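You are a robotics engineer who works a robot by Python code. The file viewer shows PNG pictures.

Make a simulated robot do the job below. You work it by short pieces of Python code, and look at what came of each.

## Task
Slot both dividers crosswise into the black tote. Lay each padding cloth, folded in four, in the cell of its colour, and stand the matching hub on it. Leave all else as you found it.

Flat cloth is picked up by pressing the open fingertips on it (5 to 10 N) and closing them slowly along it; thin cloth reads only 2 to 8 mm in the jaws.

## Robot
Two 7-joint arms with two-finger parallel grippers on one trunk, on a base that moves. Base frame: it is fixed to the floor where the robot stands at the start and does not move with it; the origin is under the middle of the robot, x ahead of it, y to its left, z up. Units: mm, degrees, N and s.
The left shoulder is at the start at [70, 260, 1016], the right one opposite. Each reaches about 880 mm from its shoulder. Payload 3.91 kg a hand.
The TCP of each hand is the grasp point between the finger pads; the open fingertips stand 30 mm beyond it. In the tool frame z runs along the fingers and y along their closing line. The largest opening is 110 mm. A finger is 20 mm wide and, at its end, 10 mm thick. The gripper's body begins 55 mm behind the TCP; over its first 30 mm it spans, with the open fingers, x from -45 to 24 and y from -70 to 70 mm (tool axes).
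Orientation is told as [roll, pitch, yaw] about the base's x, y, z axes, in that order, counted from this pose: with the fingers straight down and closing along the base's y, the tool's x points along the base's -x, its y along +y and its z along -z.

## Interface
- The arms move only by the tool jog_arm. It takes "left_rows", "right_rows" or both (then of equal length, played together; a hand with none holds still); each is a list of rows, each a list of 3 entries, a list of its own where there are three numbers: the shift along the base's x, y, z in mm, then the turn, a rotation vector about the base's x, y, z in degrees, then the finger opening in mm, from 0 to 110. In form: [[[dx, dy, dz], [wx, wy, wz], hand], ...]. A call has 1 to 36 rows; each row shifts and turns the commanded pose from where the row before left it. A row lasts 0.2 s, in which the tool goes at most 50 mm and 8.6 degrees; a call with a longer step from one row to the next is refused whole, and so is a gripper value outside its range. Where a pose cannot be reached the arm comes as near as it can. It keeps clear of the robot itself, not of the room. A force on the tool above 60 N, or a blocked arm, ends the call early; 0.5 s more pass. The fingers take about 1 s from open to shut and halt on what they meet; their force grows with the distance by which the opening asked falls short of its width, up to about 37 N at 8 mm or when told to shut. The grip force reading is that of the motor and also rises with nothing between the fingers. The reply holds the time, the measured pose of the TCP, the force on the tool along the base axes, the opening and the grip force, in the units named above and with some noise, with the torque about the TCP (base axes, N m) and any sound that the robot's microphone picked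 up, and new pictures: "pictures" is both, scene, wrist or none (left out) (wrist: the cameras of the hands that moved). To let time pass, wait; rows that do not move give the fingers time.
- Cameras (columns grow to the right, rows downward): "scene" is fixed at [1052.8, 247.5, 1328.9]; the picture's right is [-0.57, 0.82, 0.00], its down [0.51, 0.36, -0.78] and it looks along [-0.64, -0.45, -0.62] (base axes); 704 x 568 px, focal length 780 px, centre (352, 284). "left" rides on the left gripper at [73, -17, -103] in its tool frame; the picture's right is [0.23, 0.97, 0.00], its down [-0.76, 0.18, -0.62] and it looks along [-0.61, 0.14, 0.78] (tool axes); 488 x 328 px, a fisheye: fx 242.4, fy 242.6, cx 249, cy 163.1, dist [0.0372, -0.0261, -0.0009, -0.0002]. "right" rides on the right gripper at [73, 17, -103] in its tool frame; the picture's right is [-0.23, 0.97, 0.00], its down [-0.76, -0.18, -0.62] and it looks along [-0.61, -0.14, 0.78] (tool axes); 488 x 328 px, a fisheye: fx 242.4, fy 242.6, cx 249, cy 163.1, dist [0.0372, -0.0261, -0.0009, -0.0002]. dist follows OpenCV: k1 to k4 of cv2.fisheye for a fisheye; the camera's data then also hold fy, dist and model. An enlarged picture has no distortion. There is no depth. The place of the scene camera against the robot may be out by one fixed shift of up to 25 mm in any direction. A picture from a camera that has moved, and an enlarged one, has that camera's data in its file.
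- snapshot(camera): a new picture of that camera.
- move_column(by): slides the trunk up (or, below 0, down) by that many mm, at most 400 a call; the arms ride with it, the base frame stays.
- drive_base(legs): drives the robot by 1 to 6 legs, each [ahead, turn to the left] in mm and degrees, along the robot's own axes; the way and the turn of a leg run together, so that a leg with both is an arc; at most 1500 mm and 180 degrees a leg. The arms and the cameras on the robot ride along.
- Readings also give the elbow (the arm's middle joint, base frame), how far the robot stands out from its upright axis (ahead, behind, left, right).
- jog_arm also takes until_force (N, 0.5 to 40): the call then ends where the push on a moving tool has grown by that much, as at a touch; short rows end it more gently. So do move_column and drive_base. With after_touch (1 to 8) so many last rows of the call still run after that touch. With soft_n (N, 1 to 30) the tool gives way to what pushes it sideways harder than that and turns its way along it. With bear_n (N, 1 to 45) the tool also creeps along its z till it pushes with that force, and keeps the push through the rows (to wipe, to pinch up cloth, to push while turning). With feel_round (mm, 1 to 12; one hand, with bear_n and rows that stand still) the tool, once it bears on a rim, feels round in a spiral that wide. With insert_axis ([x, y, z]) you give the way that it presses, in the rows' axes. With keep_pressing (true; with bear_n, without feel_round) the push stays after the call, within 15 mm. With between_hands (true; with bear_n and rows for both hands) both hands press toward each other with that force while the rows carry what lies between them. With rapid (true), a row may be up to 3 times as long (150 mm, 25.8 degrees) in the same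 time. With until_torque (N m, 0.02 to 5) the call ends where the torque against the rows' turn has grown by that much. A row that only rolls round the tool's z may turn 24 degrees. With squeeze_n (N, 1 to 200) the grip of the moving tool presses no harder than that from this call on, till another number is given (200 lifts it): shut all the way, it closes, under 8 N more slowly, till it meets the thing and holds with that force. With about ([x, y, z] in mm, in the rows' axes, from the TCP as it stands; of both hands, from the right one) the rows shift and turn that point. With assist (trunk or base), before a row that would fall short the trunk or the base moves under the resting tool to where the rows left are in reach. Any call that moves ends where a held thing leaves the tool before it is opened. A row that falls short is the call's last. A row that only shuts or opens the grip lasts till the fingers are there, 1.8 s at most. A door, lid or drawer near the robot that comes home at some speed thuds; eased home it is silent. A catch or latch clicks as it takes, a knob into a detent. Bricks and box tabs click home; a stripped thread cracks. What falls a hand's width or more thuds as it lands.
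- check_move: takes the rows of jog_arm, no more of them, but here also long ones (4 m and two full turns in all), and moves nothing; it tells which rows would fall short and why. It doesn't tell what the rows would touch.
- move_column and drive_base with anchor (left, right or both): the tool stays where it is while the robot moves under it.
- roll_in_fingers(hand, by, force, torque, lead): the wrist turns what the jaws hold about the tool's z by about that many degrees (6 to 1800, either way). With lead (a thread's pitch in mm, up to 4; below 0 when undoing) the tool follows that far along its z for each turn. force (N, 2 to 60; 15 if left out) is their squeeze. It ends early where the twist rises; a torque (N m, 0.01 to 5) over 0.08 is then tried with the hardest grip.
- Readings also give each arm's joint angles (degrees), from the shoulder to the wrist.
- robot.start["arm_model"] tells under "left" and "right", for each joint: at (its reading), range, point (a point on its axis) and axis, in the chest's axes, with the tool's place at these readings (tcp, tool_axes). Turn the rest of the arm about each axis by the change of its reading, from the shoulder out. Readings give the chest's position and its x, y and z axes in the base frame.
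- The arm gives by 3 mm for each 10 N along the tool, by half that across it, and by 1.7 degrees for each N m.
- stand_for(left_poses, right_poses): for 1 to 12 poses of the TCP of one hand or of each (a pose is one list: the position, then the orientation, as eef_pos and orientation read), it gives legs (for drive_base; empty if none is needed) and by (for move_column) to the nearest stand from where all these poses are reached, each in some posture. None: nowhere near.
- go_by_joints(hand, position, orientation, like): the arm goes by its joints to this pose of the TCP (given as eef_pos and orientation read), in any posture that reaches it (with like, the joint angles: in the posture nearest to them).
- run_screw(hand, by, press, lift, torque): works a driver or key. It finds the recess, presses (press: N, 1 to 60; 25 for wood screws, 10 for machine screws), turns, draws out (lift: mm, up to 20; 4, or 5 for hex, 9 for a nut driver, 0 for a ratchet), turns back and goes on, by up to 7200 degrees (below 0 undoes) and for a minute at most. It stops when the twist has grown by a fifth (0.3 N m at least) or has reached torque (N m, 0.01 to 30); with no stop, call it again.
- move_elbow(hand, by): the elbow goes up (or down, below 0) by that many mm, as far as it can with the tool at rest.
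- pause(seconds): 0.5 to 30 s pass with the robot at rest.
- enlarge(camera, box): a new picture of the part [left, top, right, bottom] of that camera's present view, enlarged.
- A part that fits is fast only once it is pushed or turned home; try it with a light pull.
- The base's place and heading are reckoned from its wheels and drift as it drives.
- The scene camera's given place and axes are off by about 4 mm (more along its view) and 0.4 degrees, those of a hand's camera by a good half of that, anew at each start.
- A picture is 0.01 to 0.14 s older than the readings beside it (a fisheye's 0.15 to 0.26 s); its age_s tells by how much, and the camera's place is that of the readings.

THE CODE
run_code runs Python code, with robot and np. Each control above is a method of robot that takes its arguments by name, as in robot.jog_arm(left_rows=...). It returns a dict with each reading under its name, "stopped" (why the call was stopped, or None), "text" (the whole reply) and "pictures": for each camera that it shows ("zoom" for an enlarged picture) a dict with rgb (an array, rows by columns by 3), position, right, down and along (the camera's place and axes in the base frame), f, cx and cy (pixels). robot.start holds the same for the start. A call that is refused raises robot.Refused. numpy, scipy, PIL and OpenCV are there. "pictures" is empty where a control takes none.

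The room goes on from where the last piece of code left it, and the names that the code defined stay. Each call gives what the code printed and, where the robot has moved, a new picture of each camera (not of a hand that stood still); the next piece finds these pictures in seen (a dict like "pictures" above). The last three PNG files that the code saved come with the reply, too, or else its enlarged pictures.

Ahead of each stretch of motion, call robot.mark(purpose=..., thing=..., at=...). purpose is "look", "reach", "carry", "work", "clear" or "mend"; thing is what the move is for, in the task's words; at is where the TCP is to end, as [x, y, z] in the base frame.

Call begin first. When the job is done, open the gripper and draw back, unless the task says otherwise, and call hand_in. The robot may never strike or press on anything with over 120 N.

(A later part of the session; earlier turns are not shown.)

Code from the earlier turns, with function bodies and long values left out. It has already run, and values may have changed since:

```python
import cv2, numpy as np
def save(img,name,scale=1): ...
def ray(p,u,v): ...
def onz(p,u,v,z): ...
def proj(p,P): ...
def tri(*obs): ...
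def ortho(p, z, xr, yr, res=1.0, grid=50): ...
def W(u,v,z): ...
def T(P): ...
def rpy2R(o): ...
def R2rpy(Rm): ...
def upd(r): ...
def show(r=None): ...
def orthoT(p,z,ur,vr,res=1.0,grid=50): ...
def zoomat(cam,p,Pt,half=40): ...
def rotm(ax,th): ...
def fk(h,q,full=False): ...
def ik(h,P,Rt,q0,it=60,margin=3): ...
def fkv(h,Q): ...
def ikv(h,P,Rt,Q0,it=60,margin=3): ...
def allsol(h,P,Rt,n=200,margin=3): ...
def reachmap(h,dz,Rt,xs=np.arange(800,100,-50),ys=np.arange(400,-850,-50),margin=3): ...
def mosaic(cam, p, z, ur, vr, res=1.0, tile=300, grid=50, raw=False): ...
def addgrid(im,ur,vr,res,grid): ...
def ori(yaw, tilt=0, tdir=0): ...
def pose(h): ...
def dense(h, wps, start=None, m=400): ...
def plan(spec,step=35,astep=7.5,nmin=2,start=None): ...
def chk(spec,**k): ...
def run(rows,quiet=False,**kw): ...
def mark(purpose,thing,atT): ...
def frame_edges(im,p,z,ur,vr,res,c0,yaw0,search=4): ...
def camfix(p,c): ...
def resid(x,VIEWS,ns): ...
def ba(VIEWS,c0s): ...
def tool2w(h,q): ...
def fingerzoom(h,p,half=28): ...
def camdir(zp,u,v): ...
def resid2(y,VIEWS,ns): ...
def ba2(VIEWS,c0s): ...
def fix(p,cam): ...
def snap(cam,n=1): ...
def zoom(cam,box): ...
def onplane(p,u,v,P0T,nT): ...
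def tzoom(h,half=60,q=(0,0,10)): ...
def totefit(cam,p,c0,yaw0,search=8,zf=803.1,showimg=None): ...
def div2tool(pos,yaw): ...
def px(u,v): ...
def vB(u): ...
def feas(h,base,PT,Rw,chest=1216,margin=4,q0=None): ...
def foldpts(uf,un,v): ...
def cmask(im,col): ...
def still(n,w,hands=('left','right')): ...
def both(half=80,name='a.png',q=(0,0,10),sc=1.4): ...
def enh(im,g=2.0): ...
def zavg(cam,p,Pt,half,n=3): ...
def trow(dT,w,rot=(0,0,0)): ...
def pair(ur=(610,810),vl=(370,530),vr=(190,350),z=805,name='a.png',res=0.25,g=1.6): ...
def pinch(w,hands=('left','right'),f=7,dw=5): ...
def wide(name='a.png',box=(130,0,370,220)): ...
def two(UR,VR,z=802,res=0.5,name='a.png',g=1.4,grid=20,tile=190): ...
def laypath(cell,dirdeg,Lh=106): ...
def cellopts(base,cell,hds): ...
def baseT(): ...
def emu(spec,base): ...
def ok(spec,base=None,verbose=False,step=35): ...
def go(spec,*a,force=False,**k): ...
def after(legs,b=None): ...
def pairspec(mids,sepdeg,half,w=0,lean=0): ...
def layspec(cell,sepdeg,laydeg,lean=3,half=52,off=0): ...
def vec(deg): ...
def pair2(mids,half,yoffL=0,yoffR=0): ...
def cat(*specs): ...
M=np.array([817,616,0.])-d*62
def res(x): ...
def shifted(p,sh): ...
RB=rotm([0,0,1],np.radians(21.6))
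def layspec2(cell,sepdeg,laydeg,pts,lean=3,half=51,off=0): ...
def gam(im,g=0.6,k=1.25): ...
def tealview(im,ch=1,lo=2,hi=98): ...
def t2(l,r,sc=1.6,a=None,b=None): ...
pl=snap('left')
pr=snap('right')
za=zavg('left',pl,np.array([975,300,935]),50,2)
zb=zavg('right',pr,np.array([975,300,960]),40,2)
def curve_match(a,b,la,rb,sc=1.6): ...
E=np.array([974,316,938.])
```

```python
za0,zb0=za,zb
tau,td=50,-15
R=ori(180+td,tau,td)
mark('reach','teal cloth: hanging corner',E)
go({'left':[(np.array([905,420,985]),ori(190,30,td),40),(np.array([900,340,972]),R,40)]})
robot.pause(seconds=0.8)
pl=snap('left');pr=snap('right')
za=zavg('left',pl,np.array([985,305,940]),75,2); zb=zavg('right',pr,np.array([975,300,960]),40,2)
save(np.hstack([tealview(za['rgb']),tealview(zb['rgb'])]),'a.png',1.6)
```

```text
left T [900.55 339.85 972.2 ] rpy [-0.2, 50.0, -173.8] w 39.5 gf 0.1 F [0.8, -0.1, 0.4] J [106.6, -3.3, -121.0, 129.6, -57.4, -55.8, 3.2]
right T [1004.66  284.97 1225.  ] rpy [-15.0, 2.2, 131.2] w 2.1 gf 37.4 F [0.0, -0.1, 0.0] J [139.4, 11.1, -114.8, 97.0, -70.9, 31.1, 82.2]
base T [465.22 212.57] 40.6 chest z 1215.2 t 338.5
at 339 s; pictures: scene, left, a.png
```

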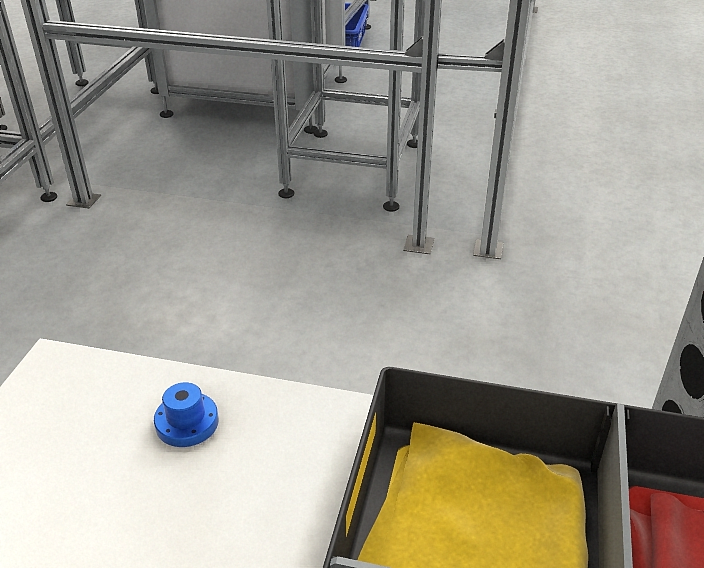

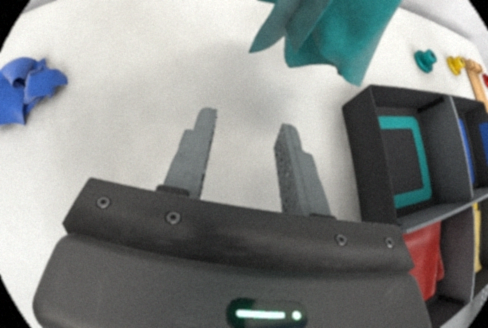

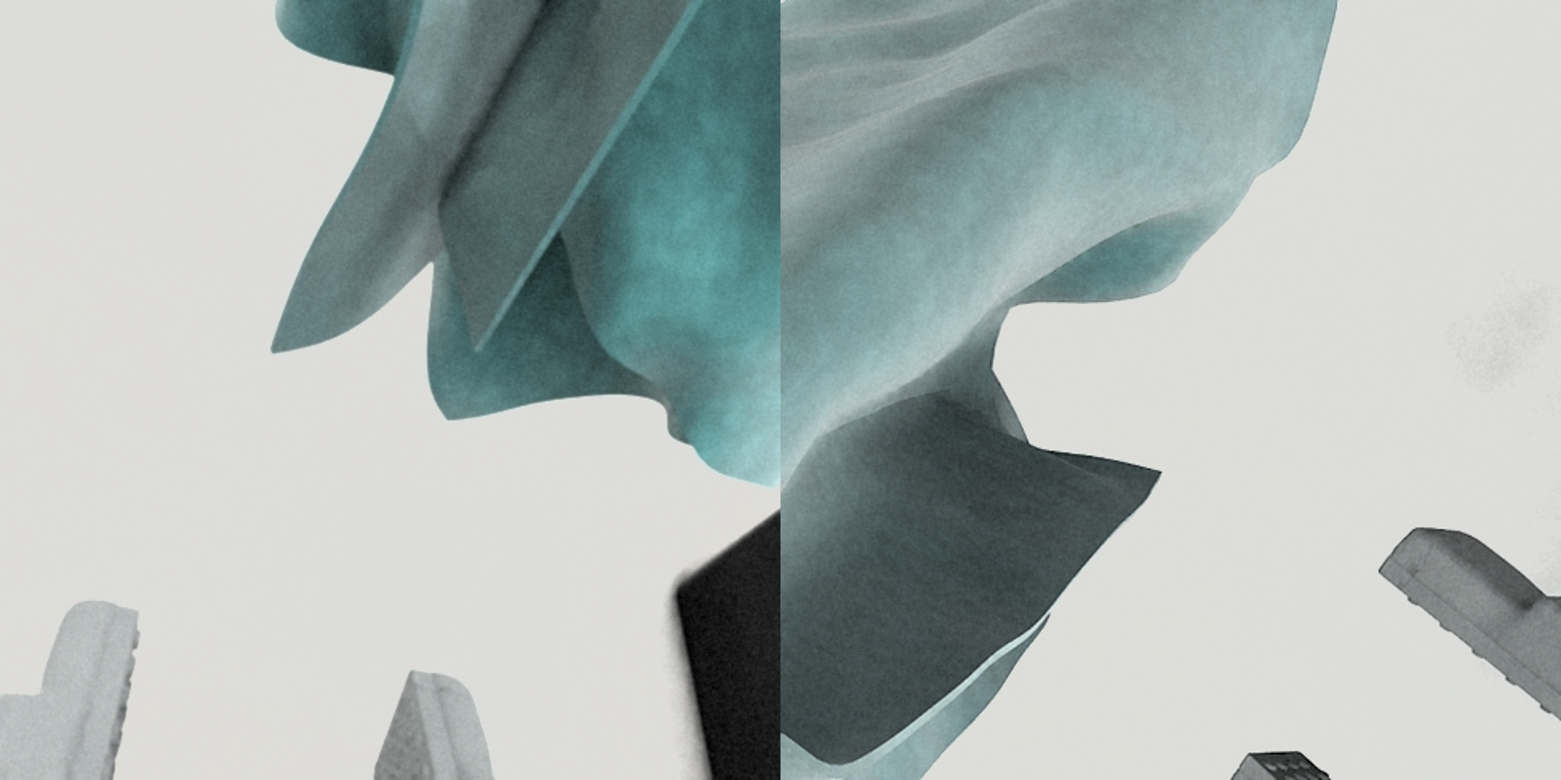

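```python
X,e=tri((za0,321/1.6,313/1.6),(za,272/1.6,352/1.6)); print('E',T(X),e); E=T(X)
print('F',t2((478,350),(1161,472)))
def cm(a,b,la,lb,sc=1.6):
    lb=np.array(lb,float); dense=np.vstack([np.linspace(lb[i],lb[i+1],30) for i in range(len(lb)-1)])
    for l in la:
        o=[(np.linalg.norm(tri((a,l[0]/sc,l[1]/sc),(b,r[0]/sc,r[1]/sc))[1][0]),tuple(r)) for r in dense]; best=min(o)
        print(l,np.round(best[1]),round(best[0],1),np.round(T(tri((a,l[0]/sc,l[1]/sc),(b,best[1][0]/sc,best[1][1]/sc))[0]),1))
cm(za0,za,[(400,314),(480,309),(580,288),(664,268)],[(272,352),(320,344),(370,318),(432,262),(440,200)])
cm(za0,za,[(340,350),(358,388)],[(272,352),(292,285),(330,210),(380,120),(420,0)])
print(np.round(T(np.array(za['position']))))
```

```text
E [984.67 324.1  947.12] [array([-0.7, -0.2]), array([ 0.3, -0.5])]
F (array([968.4, 299.6, 971.7]), [array([-2.5, -2.7]), array([ 2.7, -2. ])])
(400, 314) [341. 333.] 0.4 [990.5 310.6 944.2]
(480, 309) [387. 303.] 0.0 [998.1 300.4 942.8]
(580, 288) [432. 262.] 0.1 [1009.1  289.2  940.1]
(664, 268) [439. 204.] 0.0 [1019.7  287.   942.3]
(340, 350) [280. 324.] 0.4 [984.8 324.  953.9]
(358, 388) [289. 297.] 0.2 [984.8 323.9 960.4]
[ 876.  364. 1097.]
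at 339 s; pictures: none, as the robot has not moved
```

```python
tau,td=65,-61
f=np.r_[np.sin(np.radians(tau))*vec(td)[:2],-np.cos(np.radians(tau))]
R=ori(180+td,tau,td)
tipE=E+21*vec(-63)+[0,0,10]; gr=tipE-30*f; pre=gr-42*f
spec={'left':[(np.array([915,375,985]),ori(145,57,-35),32),(pre,R,26)]}
print(pre,gr,ok({'left':spec['left']+[(gr,R,26)]},verbose=True))
go(spec)
robot.pause(seconds=0.7)
za=zoom('left',(180,20,320,160)); save(tealview(za['rgb']),'a.png',1.6)
for P in (E,tipE,E+[0,0,25]): print(np.round(proj(za,W(*P))*1.6))
```

```text
[962.57 362.46 987.55] [981.03 329.17 969.8 ] True
left T [962.1  362.48 987.5 ] rpy [0.6, 64.8, 141.4] w 27.6 gf 0.0 F [1.1, 0.0, 0.0] J [84.7, 30.3, -106.9, 107.9, -8.0, -1.3, -100.5]
right T [1004.34  284.99 1225.2 ] rpy [-15.0, 2.2, 131.2] w 2.1 gf 36.8 F [0.1, 0.0, -0.3] J [139.4, 11.2, -114.8, 97.0, -70.9, 31.1, 82.2]
base T [465.22 212.57] 40.6 chest z 1215.2 t 341.5
[340. 631.]
[371. 489.]
[372. 533.]
at 342 s; pictures: scene, left, a.png
```

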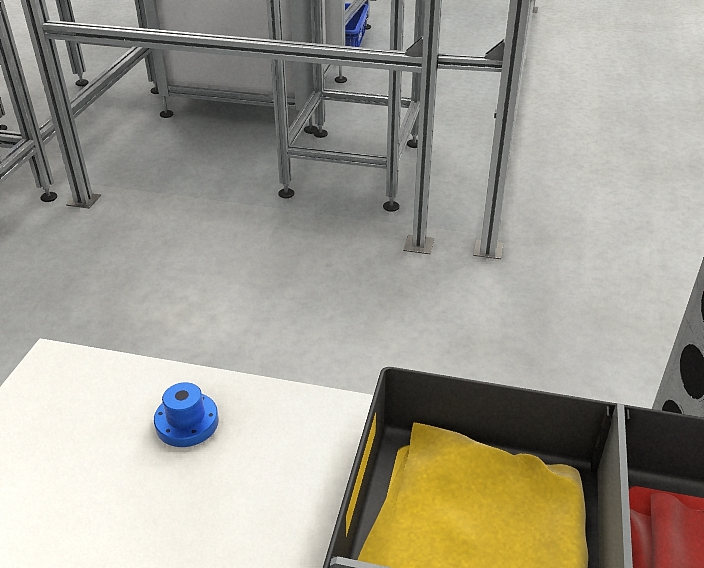

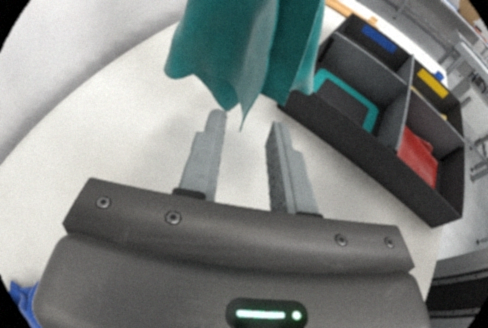

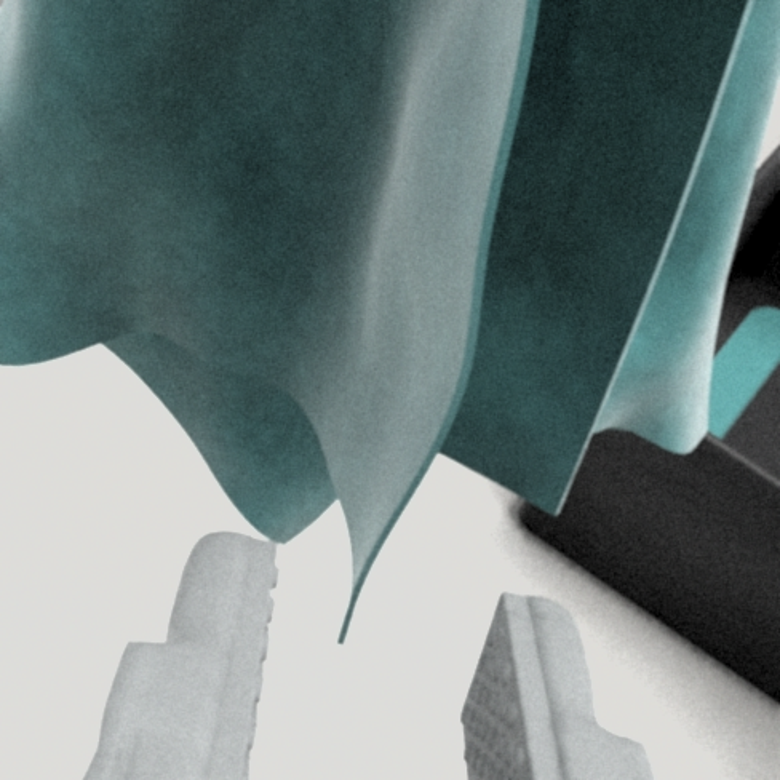

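```python
go({'left':[(gr+[0,0,-1],R,26)]},step=14,quiet=True)
mark('work','teal cloth: take the second corner',gr)
r=run(still(0,[12,0,0],('left',)))
robot.pause(seconds=0.5)
za=zoom('left',(180,40,320,180)); save(tealview(za['rgb']),'a.png',1.6)
```

```text
left T [981.18 328.9  968.9 ] rpy [-0.3, 64.9, 140.0] w 1.8 gf 36.8 F [0.9, 0.2, 0.5] J [82.1, 24.3, -106.4, 102.4, -7.4, -2.0, -101.6]
right T [1004.66  284.97 1225.  ] rpy [-15.0, 2.2, 131.2] w 2.1 gf 36.7 F [0.0, 0.0, -0.3] J [139.4, 11.2, -114.8, 97.0, -70.9, 31.1, 82.2]
base T [465.22 212.57] 40.6 chest z 1215.2 t 344.8
at 346 s; pictures: scene, left, a.png
```

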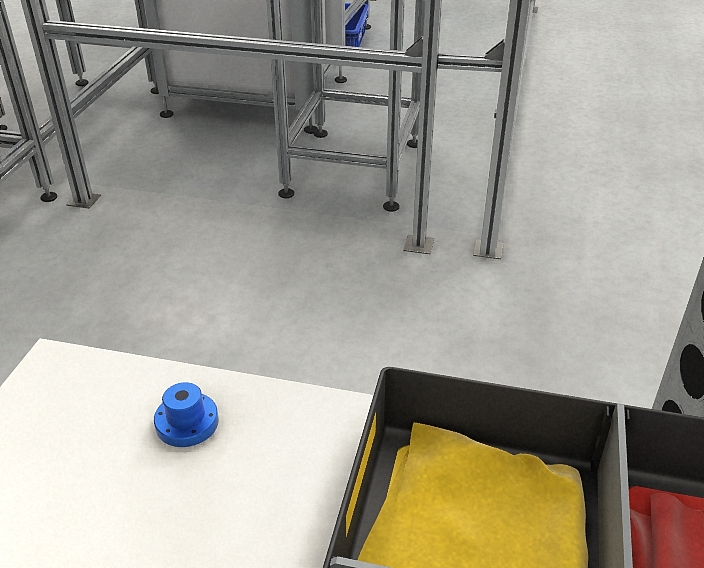

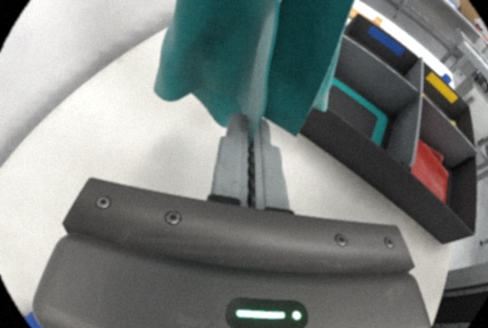

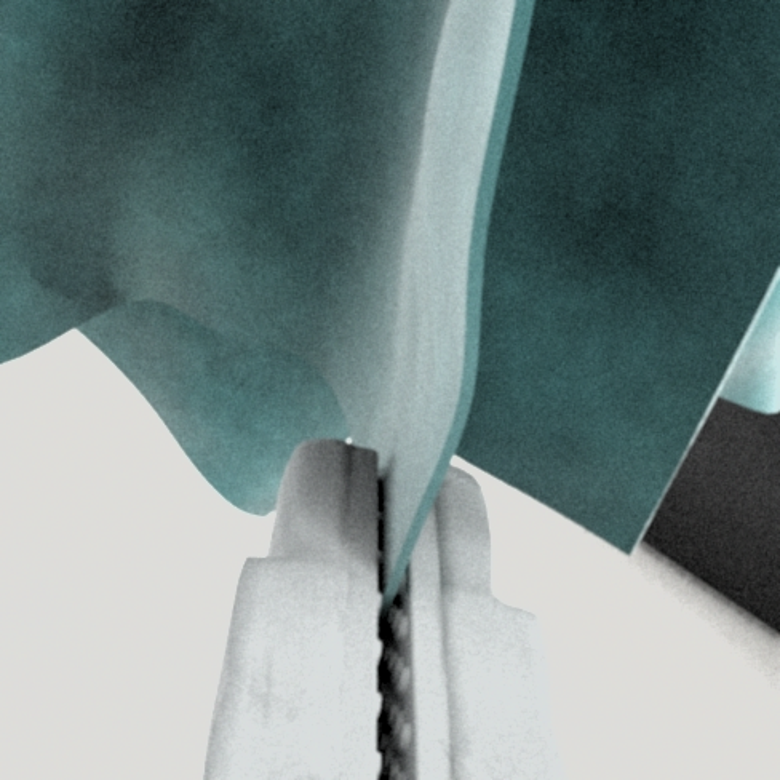

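```python
def tcp_from_tip(tip,R): return np.array(tip,float)-30*RB.T@R[:,2]
spec={'right':[],'left':[]}
for th,zr,tl,yw,ytd,rad in ((25,1190,45,110,-70,232),(50,1165,20,100,-80,230),(72,1125,0,94,-88,230),(90,1090,-14,91,-89,232)):
    k=th/90; tr=np.array([1012+10*k,286+4*k,zr]); Rr=ori(110-19*k,15*(1-k),10)
    tlft=tr+rad*np.array([-0.06*(1-k),np.sin(np.radians(th)),-np.cos(np.radians(th))]); Rl=ori(yw,tl,ytd)
    spec['right'].append((tcp_from_tip(tr,Rr),Rr,0)); spec['left'].append((tcp_from_tip(tlft,Rl),Rl,0))
print([np.round(w[0]) for w in spec['left']],[np.round(w[0]) for w in spec['right']])
print(ok(spec,verbose=True))
```

```text
[array([ 997.,  405., 1001.]), array([1010.,  475., 1045.]), array([1017.,  508., 1084.]), array([1022.,  515., 1119.])] [array([1009.,  286., 1219.]), array([1014.,  288., 1195.]), array([1018.,  289., 1155.]), array([1022.,  290., 1120.])]
True
at 346 s; pictures: scene
```

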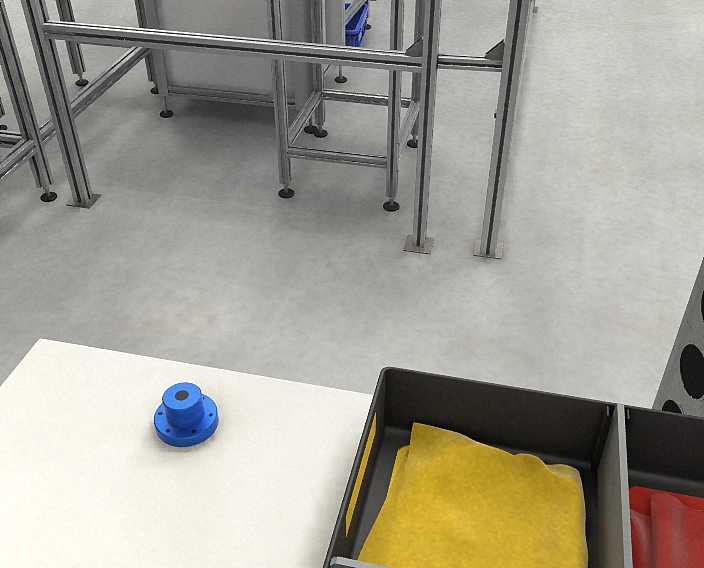

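```python
mark('work','teal cloth: spread it out',spec['left'][-1][0])
go(spec,step=25)
robot.pause(seconds=0.8)
za=zoom('left',(90,0,400,240)); zb=zoom('right',(90,0,400,240)); save(np.hstack([tealview(za['rgb']),tealview(zb['rgb'])]),'a.png',1.5)
```

```text
left T [1022.62  514.8  1119.2 ] rpy [-0.2, -14.0, 112.7] w 1.8 gf 36.9 F [0.3, -0.8, 0.1] J [124.6, -10.6, -138.6, 63.1, -69.4, 45.2, -134.0]
right T [1022.24  290.27 1119.4 ] rpy [-0.1, 0.1, 112.7] w 2.1 gf 36.5 F [-0.3, 0.2, -0.4] J [126.2, 9.3, -119.9, 89.1, -67.5, 35.8, 95.6]
base T [465.22 212.57] 40.6 chest z 1215.9 t 348.6
at 350 s; pictures: scene, right, left, a.png
```

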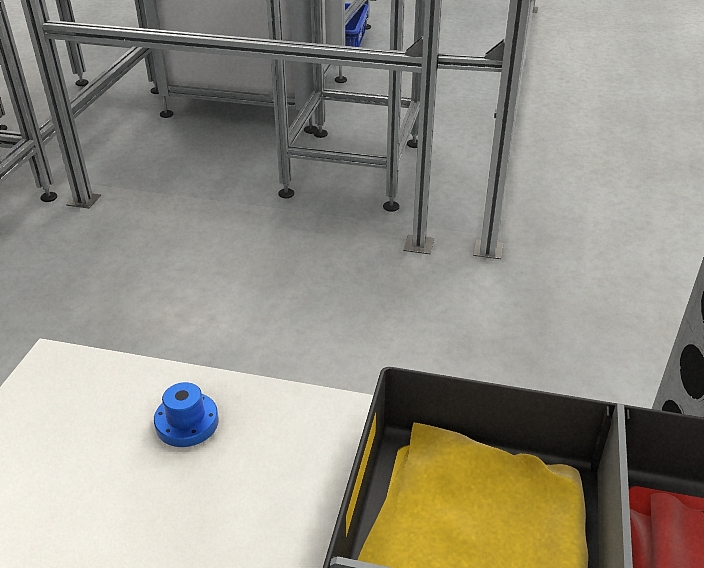

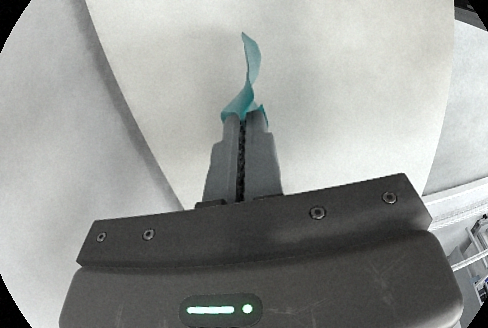

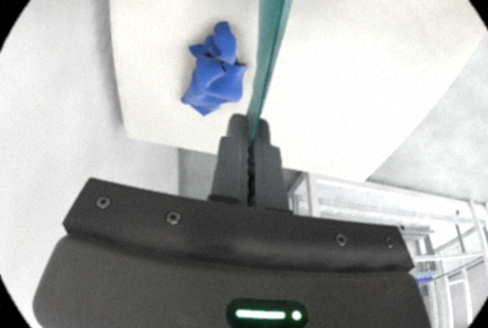

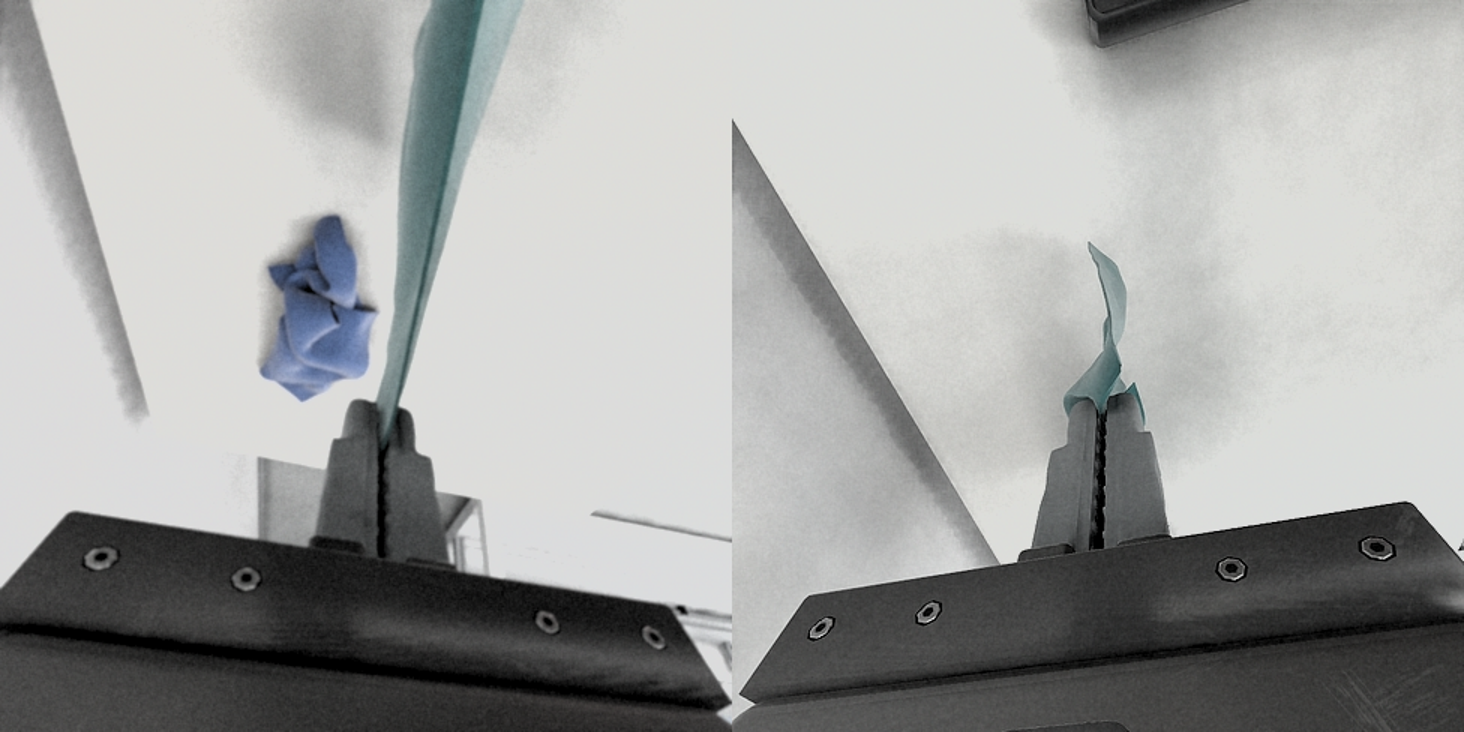

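```python
def spreadspec(C,sd,pts,sep=237,lean=(14,8),rdiag=True,ldiag=False):
    a=vec(sd-90); sv=vec(sd); S0=np.r_[C[:2],0]+149*a; out={'right':[],'left':[]}
    for s,z,k in pts:
        m=S0-a*s+[0,0,z-30]
        Rr=ori(sd+45*k) ; Rl=ori(sd,lean[0]+(lean[1]-lean[0])*k,sd)
        out['right'].append((tcp_from_tip(m-sv*sep/2,Rr),Rr,0)); out['left'].append((tcp_from_tip(m+sv*sep/2,Rl),Rl,0))
    return out
C=np.array([887,400,0.]); sd=100
S1=spreadspec(C,sd,[(-4,1118,0),(10,1097,0),(100,1005,0.2),(200,905,0.65),(258,852,0.95),(275,841,1)])
pr_,pl_=S1['right'][-1][0],S1['left'][-1][0]; a=vec(sd-90); dg=vec(sd-45+180)
S2={'right':[(pr_+8*dg,None,22),(pr_+18*dg+[0,0,2],None,30)],'left':[(pl_-13*a,None,22),(pl_-31*a+[0,0,2],None,28)]}
print([np.round(w[0]) for w in S1['left']],[np.round(w[0]) for w in S1['right']])
assert ok(cat(S1,S2),verbose=True)
mark('work','teal cloth: lay it out flat',pr_)
go(S1,step=22)
```

```text
[array([1018.,  536., 1117.]), array([1005.,  534., 1096.]), array([ 916.,  519., 1004.]), array([817., 503., 905.]), array([760., 494., 852.]), array([743., 491., 841.])] [array([1058.,  310., 1118.]), array([1044.,  307., 1097.]), array([ 956.,  292., 1005.]), array([857., 274., 905.]), array([800., 264., 852.]), array([783., 261., 841.])]
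left T [742.03 490.92 840.7 ] rpy [0.2, -7.8, 121.4] w 1.8 gf 36.9 F [0.7, -0.2, 1.1] J [95.2, 10.0, -127.8, 128.8, -64.7, -15.8, -75.3]
right T [782.65 261.56 841.1 ] rpy [0.2, 0.3, 166.4] w 2.1 gf 36.9 F [0.1, 0.1, 0.1] J [97.0, -5.4, -127.3, 126.5, -54.6, -15.2, 89.0]
base T [465.22 212.57] 40.6 chest z 1217.6 t 355.8
at 356 s; pictures: scene, right, left
```

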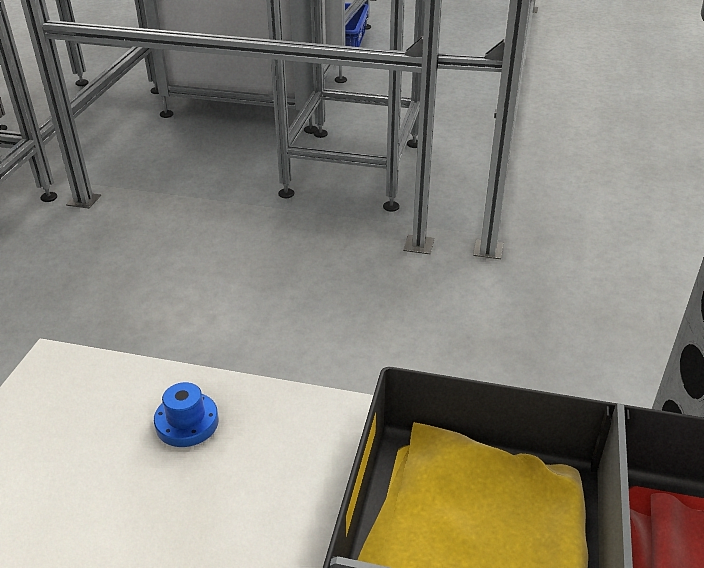

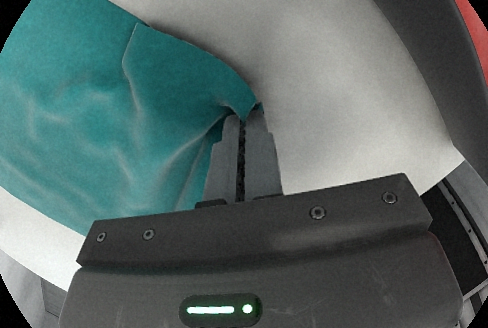

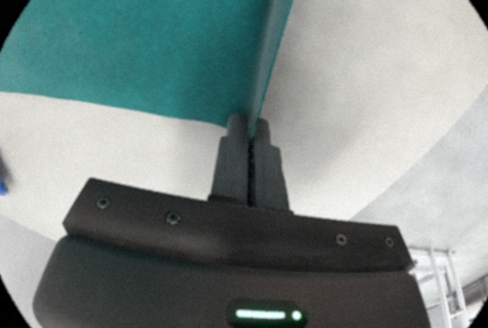

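```python
mark('clear','teal cloth',S2['right'][-1][0])
go(S2,step=6,quiet=True)
pR=C+129*a; pL=C-129*a
spec={'right':[(np.r_[S2['right'][-1][0][:2],885],None,40),(np.array([900,300,935]),ori(168),42),(np.r_[pR[:2],930],ori(190),42)],
      'left':[(np.r_[S2['left'][-1][0][:2],885],None,40),(np.array([735,440,930]),ori(145),42),(np.r_[pL[:2],930],ori(190),42)]}
mark('reach','teal cloth: ends of the middle line',pR+[0,0,832])
go(spec)
robot.pause(seconds=0.6)
two((690,1090),(200,600),res=0.6,g=1.1)
```

```text
left T [760.03 377.74 929.5 ] rpy [0.0, 0.0, -148.3] w 40.6 gf 0.0 F [0.1, 0.2, 0.4] J [108.2, -0.9, -116.7, 131.1, -57.9, -2.8, 27.8]
right T [1013.72  423.03  930.1 ] rpy [0.1, -0.3, -148.2] w 42.9 gf 0.1 F [-0.3, 0.0, -0.2] J [102.3, -12.1, -126.0, 62.2, -60.0, 28.2, -3.1]
base T [465.22 212.57] 40.6 chest z 1216.9 t 361.1
at 362 s; pictures: scene, right, left, a.png
```

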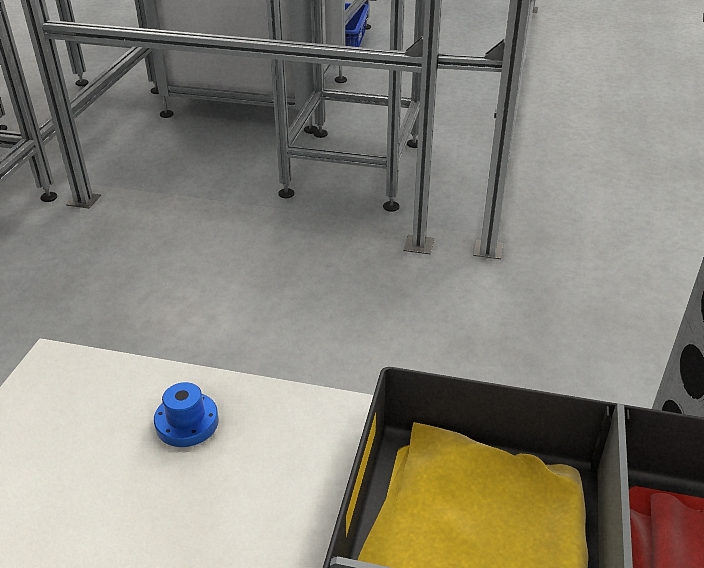

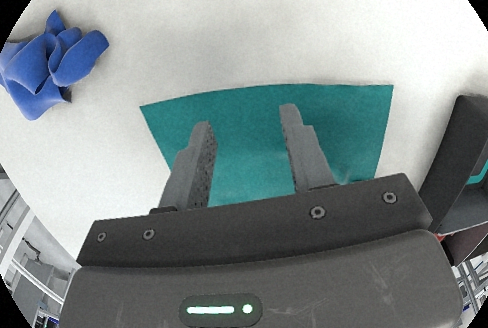

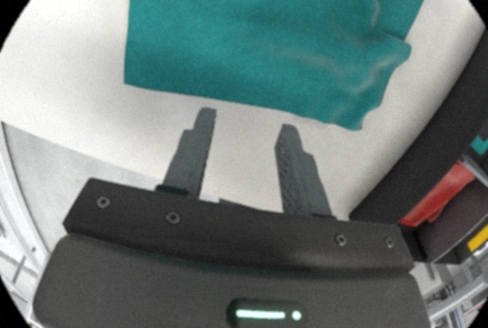

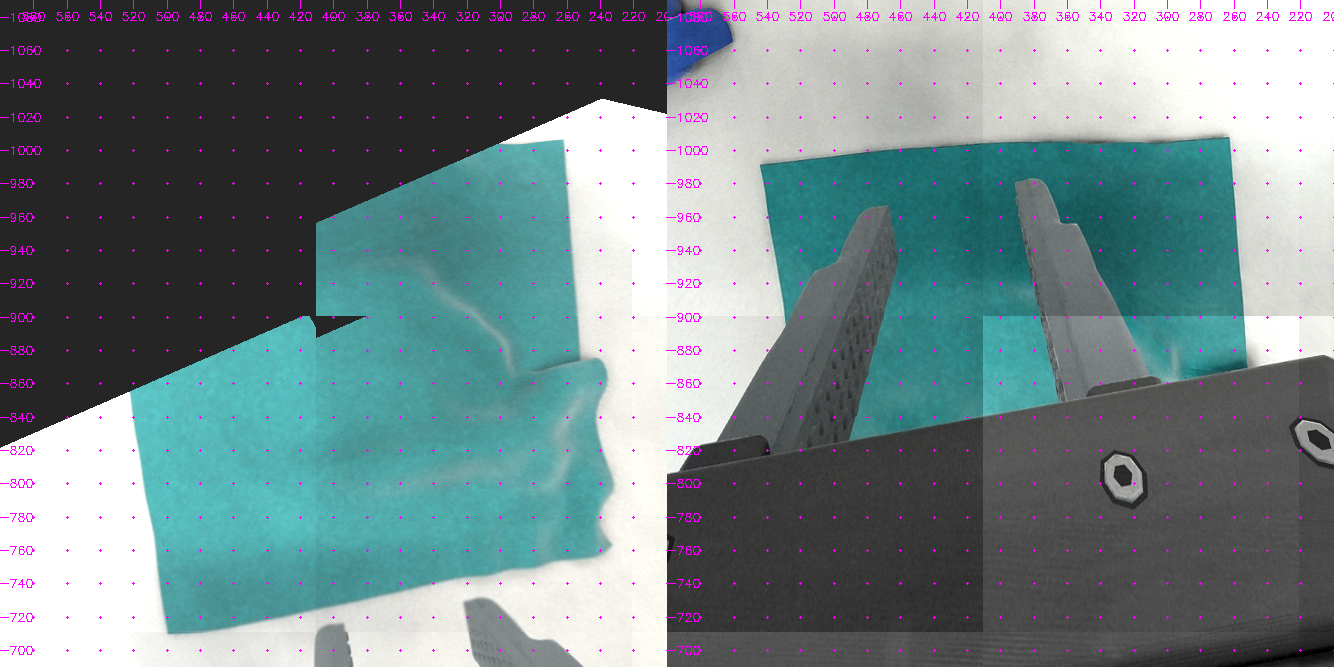

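```python
pL=np.array([751,363.7]); pR=np.array([986.7,400.8])
go({'left':[(np.r_[pL,875],ori(189),42),(np.r_[pL,836],ori(189),42)],'right':[(np.r_[pR,875],ori(189),42),(np.r_[pR,836],ori(189),42)]},step=25,quiet=True)
mark('work','teal cloth: first fold',np.r_[pR,832])
r=pinch(42)
```

```text
left T [750.44 363.04 831.7 ] rpy [0.1, 0.1, -149.3] w 2.3 gf 28.2 F [0.4, 0.6, 5.7] J [94.1, -5.5, -124.3, 123.4, -57.9, -14.8, 23.2]
right T [986.55 400.88 831.4 ] rpy [0.0, 0.5, -149.6] w 2.9 gf 9.6 F [0.1, -0.4, 6.9] J [91.6, -8.9, -124.2, 67.3, -58.2, 13.7, 0.2]
base T [465.22 212.57] 40.6 chest z 1214.2 t 372.4
at 372 s; pictures: scene, right, left
```

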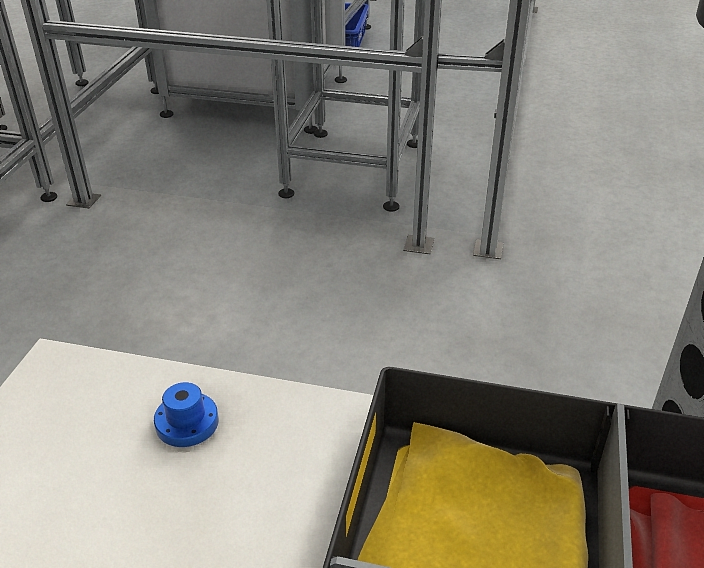

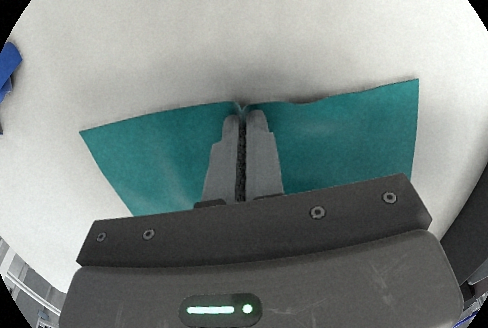

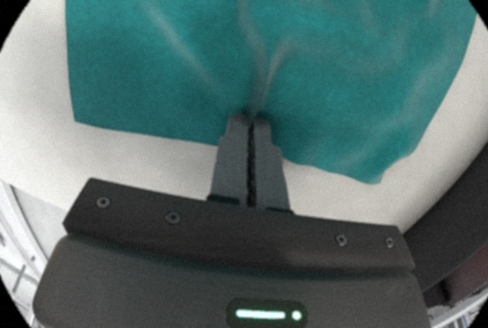

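```python
def foldspec(pts,sd,half):
    out={'right':[],'left':[]}
    for p,w,*hf in pts:
        h_=hf[0] if hf else half
        out['right'].append((np.array(p,float)-h_*vec(sd),ori(sd),w)); out['left'].append((np.array(p,float)+h_*vec(sd),ori(sd),w))
    return out
m0=np.r_[(pL+pR)/2,0]; m1=np.array([880,438,0.]); d=vec(279); Z=lambda z:np.array([0,0,z])
up=foldspec([(m0+Z(832),0,119.4),(m0+Z(870),0,120),(m0*0.6+m1*0.4+Z(940),0,122),(m1+Z(980),0,123)],189,123)
lay=foldspec([(m1+23*d+Z(957),0),(m1+113*d+Z(868),0),(m1+136*d+Z(843),0)],189,123)
rel=foldspec([(m1+149*d+Z(843),24),(m1+167*d+Z(846),30)],189,123)
assert ok(cat(up,lay,rel),verbose=True)
go(up,step=22)
robot.pause(seconds=0.7)
za=zoom('left',(120,0,370,200)); zb=zoom('right',(120,0,370,200)); save(np.hstack([tealview(za['rgb']),tealview(zb['rgb'])]),'a.png',1.4)
```

```text
left T [758.86 419.61 977.2 ] rpy [0.1, 0.0, -149.3] w 2.3 gf 27.6 F [0.5, -0.1, 0.1] J [114.2, 8.4, -113.3, 136.1, -59.6, 3.5, 23.6]
right T [1001.32  457.2   976.9 ] rpy [0.1, -0.1, -149.1] w 2.6 gf 9.0 F [-0.2, -0.1, -0.3] J [104.9, -17.5, -122.0, 53.9, -67.6, 32.6, -6.3]
base T [465.22 212.57] 40.6 chest z 1215.7 t 374.5
at 376 s; pictures: scene, right, left, a.png
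```

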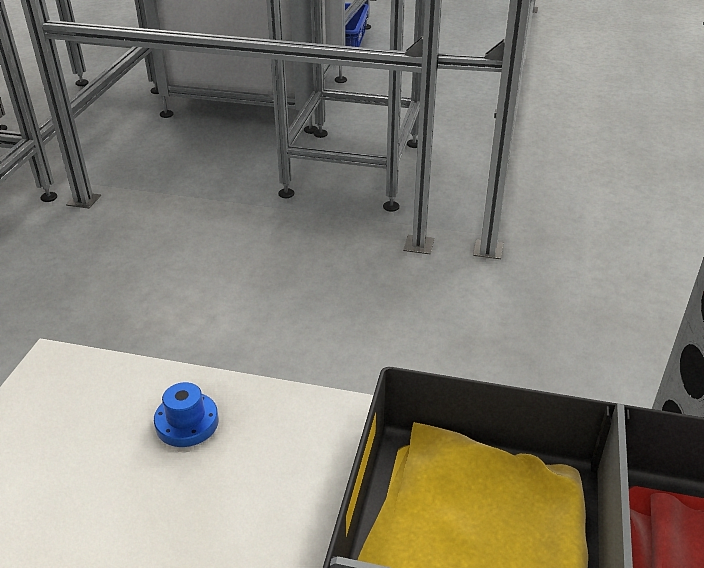

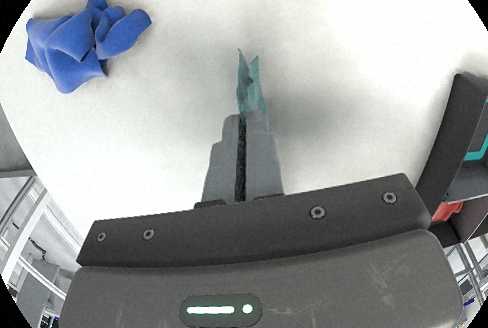

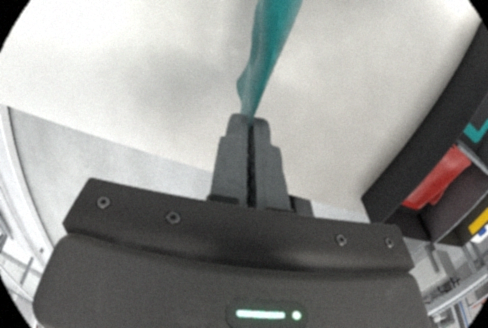

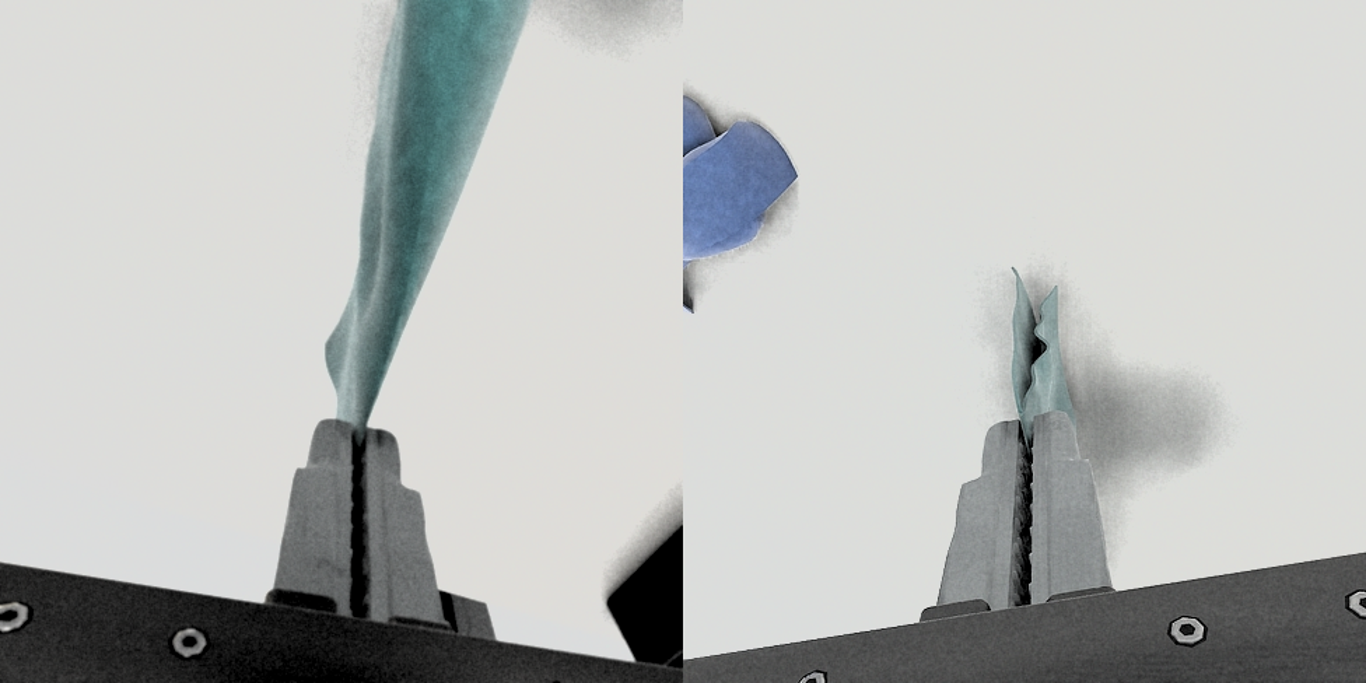

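```python
mark('work','teal cloth: first fold',lay['right'][-1][0])
go(lay,step=16)
mark('clear','teal cloth',rel['right'][-1][0])
go(rel,step=6,quiet=True)
M=m1+77*d
pR=M+d*55; pL=M-d*55
spec={'right':[(np.r_[rel['right'][-1][0][:2],890],None,50),(np.r_[pR[:2]+[35,0],925],ori(124),90),(np.r_[pR[:2],930],ori(99),104)],
      'left':[(np.r_[rel['left'][-1][0][:2],890],None,50),(np.r_[pL[:2]+[-40,0],925],ori(254),90),(np.r_[pL[:2],930],ori(279),104)]}
mark('reach','teal cloth: middle of the strip',np.r_[pR[:2],832])
go(spec)
robot.pause(seconds=0.6)
two((710,1070),(240,490),res=0.5,g=1.1)
```

```text
Traceback (most recent call last):
  File "code142", line 1, in <module>
    mark('work','teal cloth: first fold',lay['right'][-1][0])
    ~~~~^^^^^^^^^^^^^^^^^^^^^^^^^^^^^^^^^^^^^^^^^^^^^^^^^^^^^
  File "code12", line 59, in mark
    def mark(purpose,thing,atT): robot.mark(purpose=purpose,thing=thing,at=[float(x) for x in W(*atT)])
                                                                                              ~^^^^^^
  File "code5", line 4, in W
    def W(u,v,z): return u*U+v*V+z*Z
                                 ~^~
TypeError: unsupported operand type(s) for *: 'float' and 'function'
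at 376 s; pictures: none, as the robot has not moved
```

```python
Z=np.array([0,0,1.]); ZZ=lambda z:np.array([0,0,z],float)
print(T(W(800,100,900)))
mark('work','teal cloth: first fold',lay['right'][-1][0])
go(lay,step=16)
mark('clear','teal cloth',rel['right'][-1][0])
go(rel,step=6,quiet=True)
M=m1+77*d
pR=M+d*55; pL=M-d*55
spec={'right':[(np.r_[rel['right'][-1][0][:2],890],None,50),(np.r_[pR[:2]+[35,0],925],ori(124),90),(np.r_[pR[:2],930],ori(99),104)],
      'left':[(np.r_[rel['left'][-1][0][:2],890],None,50),(np.r_[pL[:2]+[-40,0],925],ori(254),90),(np.r_[pL[:2],930],ori(279),104)]}
mark('reach','teal cloth: middle of the strip',np.r_[pR[:2],832])
go(spec)
robot.pause(seconds=0.6)
two((710,1070),(240,490),res=0.5,g=1.1)
```

```text
[800. 100. 900.]
left T [779.85 284.39 843.  ] rpy [0.1, 0.0, -149.3] w 2.3 gf 28.1 F [0.3, 0.1, 1.8] J [93.4, -14.9, -117.5, 111.8, -62.2, -7.1, 24.0]
right T [1023.41  322.83  842.9 ] rpy [-0.4, 0.0, -149.6] w 2.6 gf 9.9 F [0.1, 0.1, 0.9] J [94.2, 3.6, -123.8, 78.0, -57.4, 10.8, -3.3]
base T [465.22 212.57] 40.6 chest z 1214.3 t 379.2
left T [883.71 416.32 929.4 ] rpy [-0.3, 0.1, -59.4] w 104.8 gf 0.0 F [0.3, -0.3, 0.3] J [100.0, 6.6, -108.9, 104.6, -70.5, 5.5, 87.1]
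right T [900.75 307.5  929.8 ] rpy [-0.1, -0.1, 120.7] w 104.5 gf 0.0 F [-0.1, 0.0, -0.3] J [100.2, 7.2, -108.6, 109.8, -70.4, 3.7, 111.7]
base T [465.22 212.57] 40.6 chest z 1215.6 t 384.2
at 385 s; pictures: scene, right, left, a.png
```

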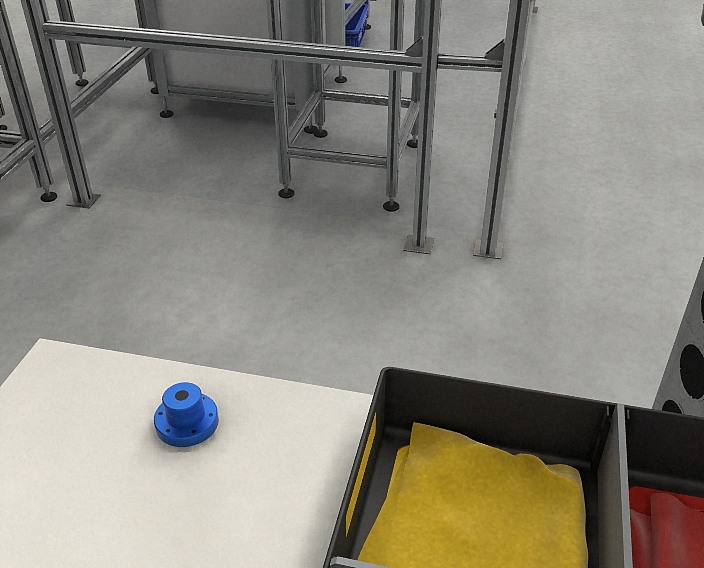

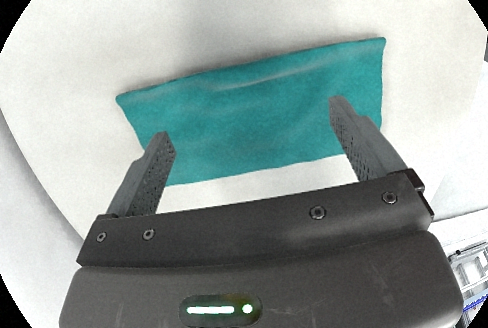

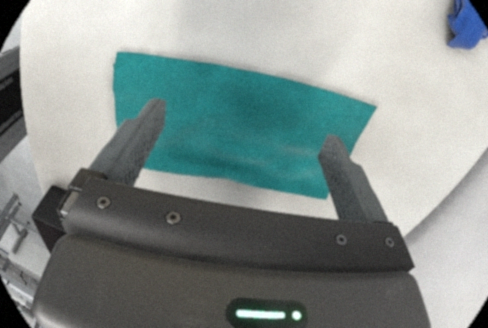

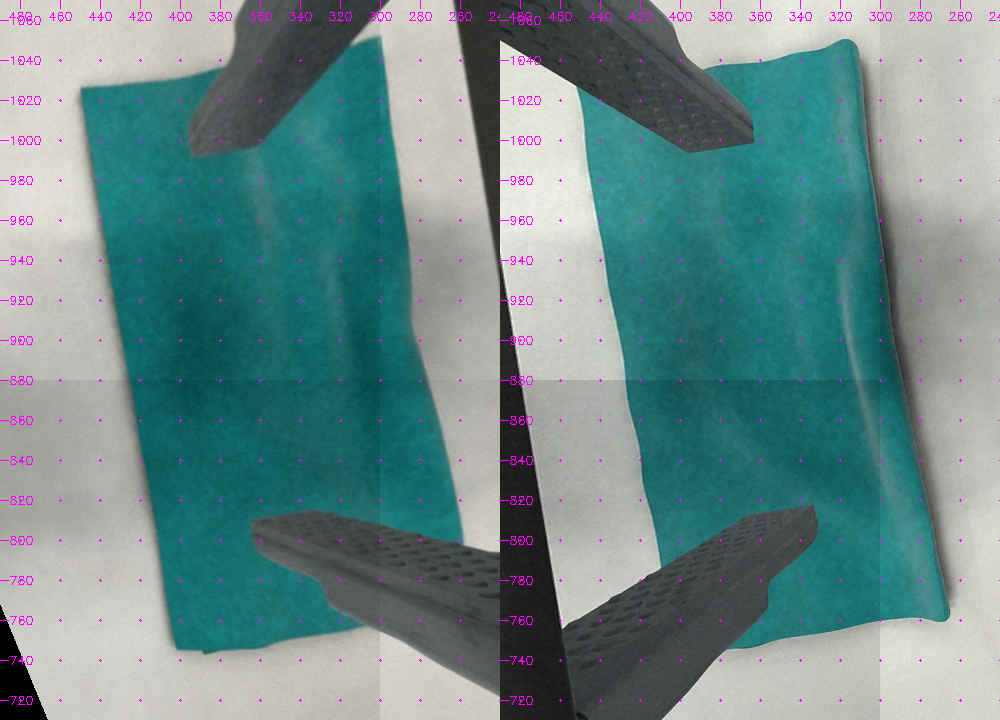

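```python
pL=np.array([888.3,407]); pR=np.array([902.3,306.3])
go({'left':[(np.r_[pL,880],ori(279),100),(np.r_[pL,837],ori(279),100)],'right':[(np.r_[pR,880],ori(99),100),(np.r_[pR,837],ori(99),100)]},step=25,quiet=True)
mark('work','teal cloth: second fold',np.r_[pR,832])
r=run(still(0,[100]*5+[92,84,76,68,60,52,44,36,28,20,12,0,0]),bear_n=8)
```

```text
left T [887.95 405.82 832.8 ] rpy [0.2, -0.1, -59.4] w 10.7 gf 34.1 F [0.7, -1.7, 7.3] J [88.8, 3.4, -114.1, 95.7, -65.9, -3.7, 81.7]
right T [902.17 306.73 832.  ] rpy [0.2, -0.3, 120.5] w 7.5 gf 23.3 F [-0.5, 1.8, 9.8] J [89.2, 5.8, -115.1, 101.7, -65.1, -5.5, 105.1]
base T [465.22 212.57] 40.6 chest z 1216.3 t 393.1
at 393 s; pictures: scene, right, left
```

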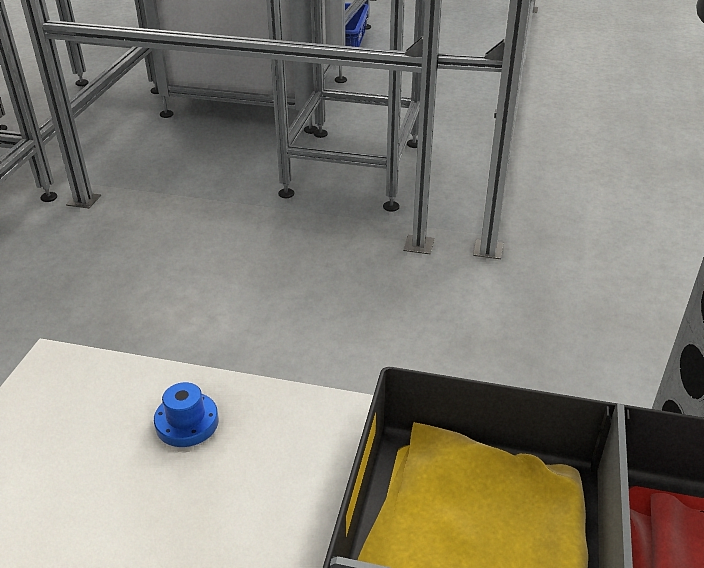

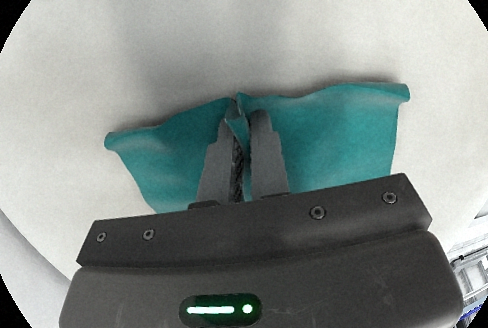

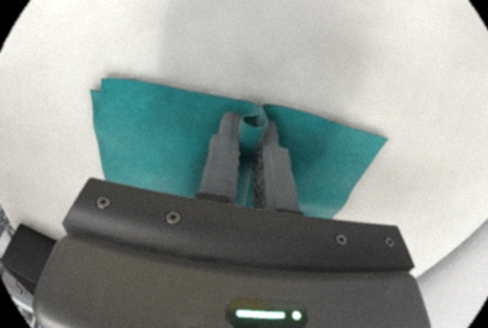

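```python
r=robot.pause(seconds=0.8); upd(r); show(r)
both(60)
```

```text
left T [887.95 405.82 832.8 ] rpy [0.2, -0.1, -59.4] w 10.7 gf 34.2 F [1.2, -1.5, 7.0] J [88.8, 3.4, -114.1, 95.7, -65.9, -3.7, 81.7]
right T [902.17 306.73 832.  ] rpy [0.2, -0.3, 120.5] w 7.5 gf 22.7 F [-0.3, 1.2, 9.7] J [89.2, 5.8, -115.1, 101.7, -65.1, -5.5, 105.0]
base T [465.22 212.57] 40.6 chest z 1216.4 t 393.9
at 394 s; pictures: scene, a.png
```

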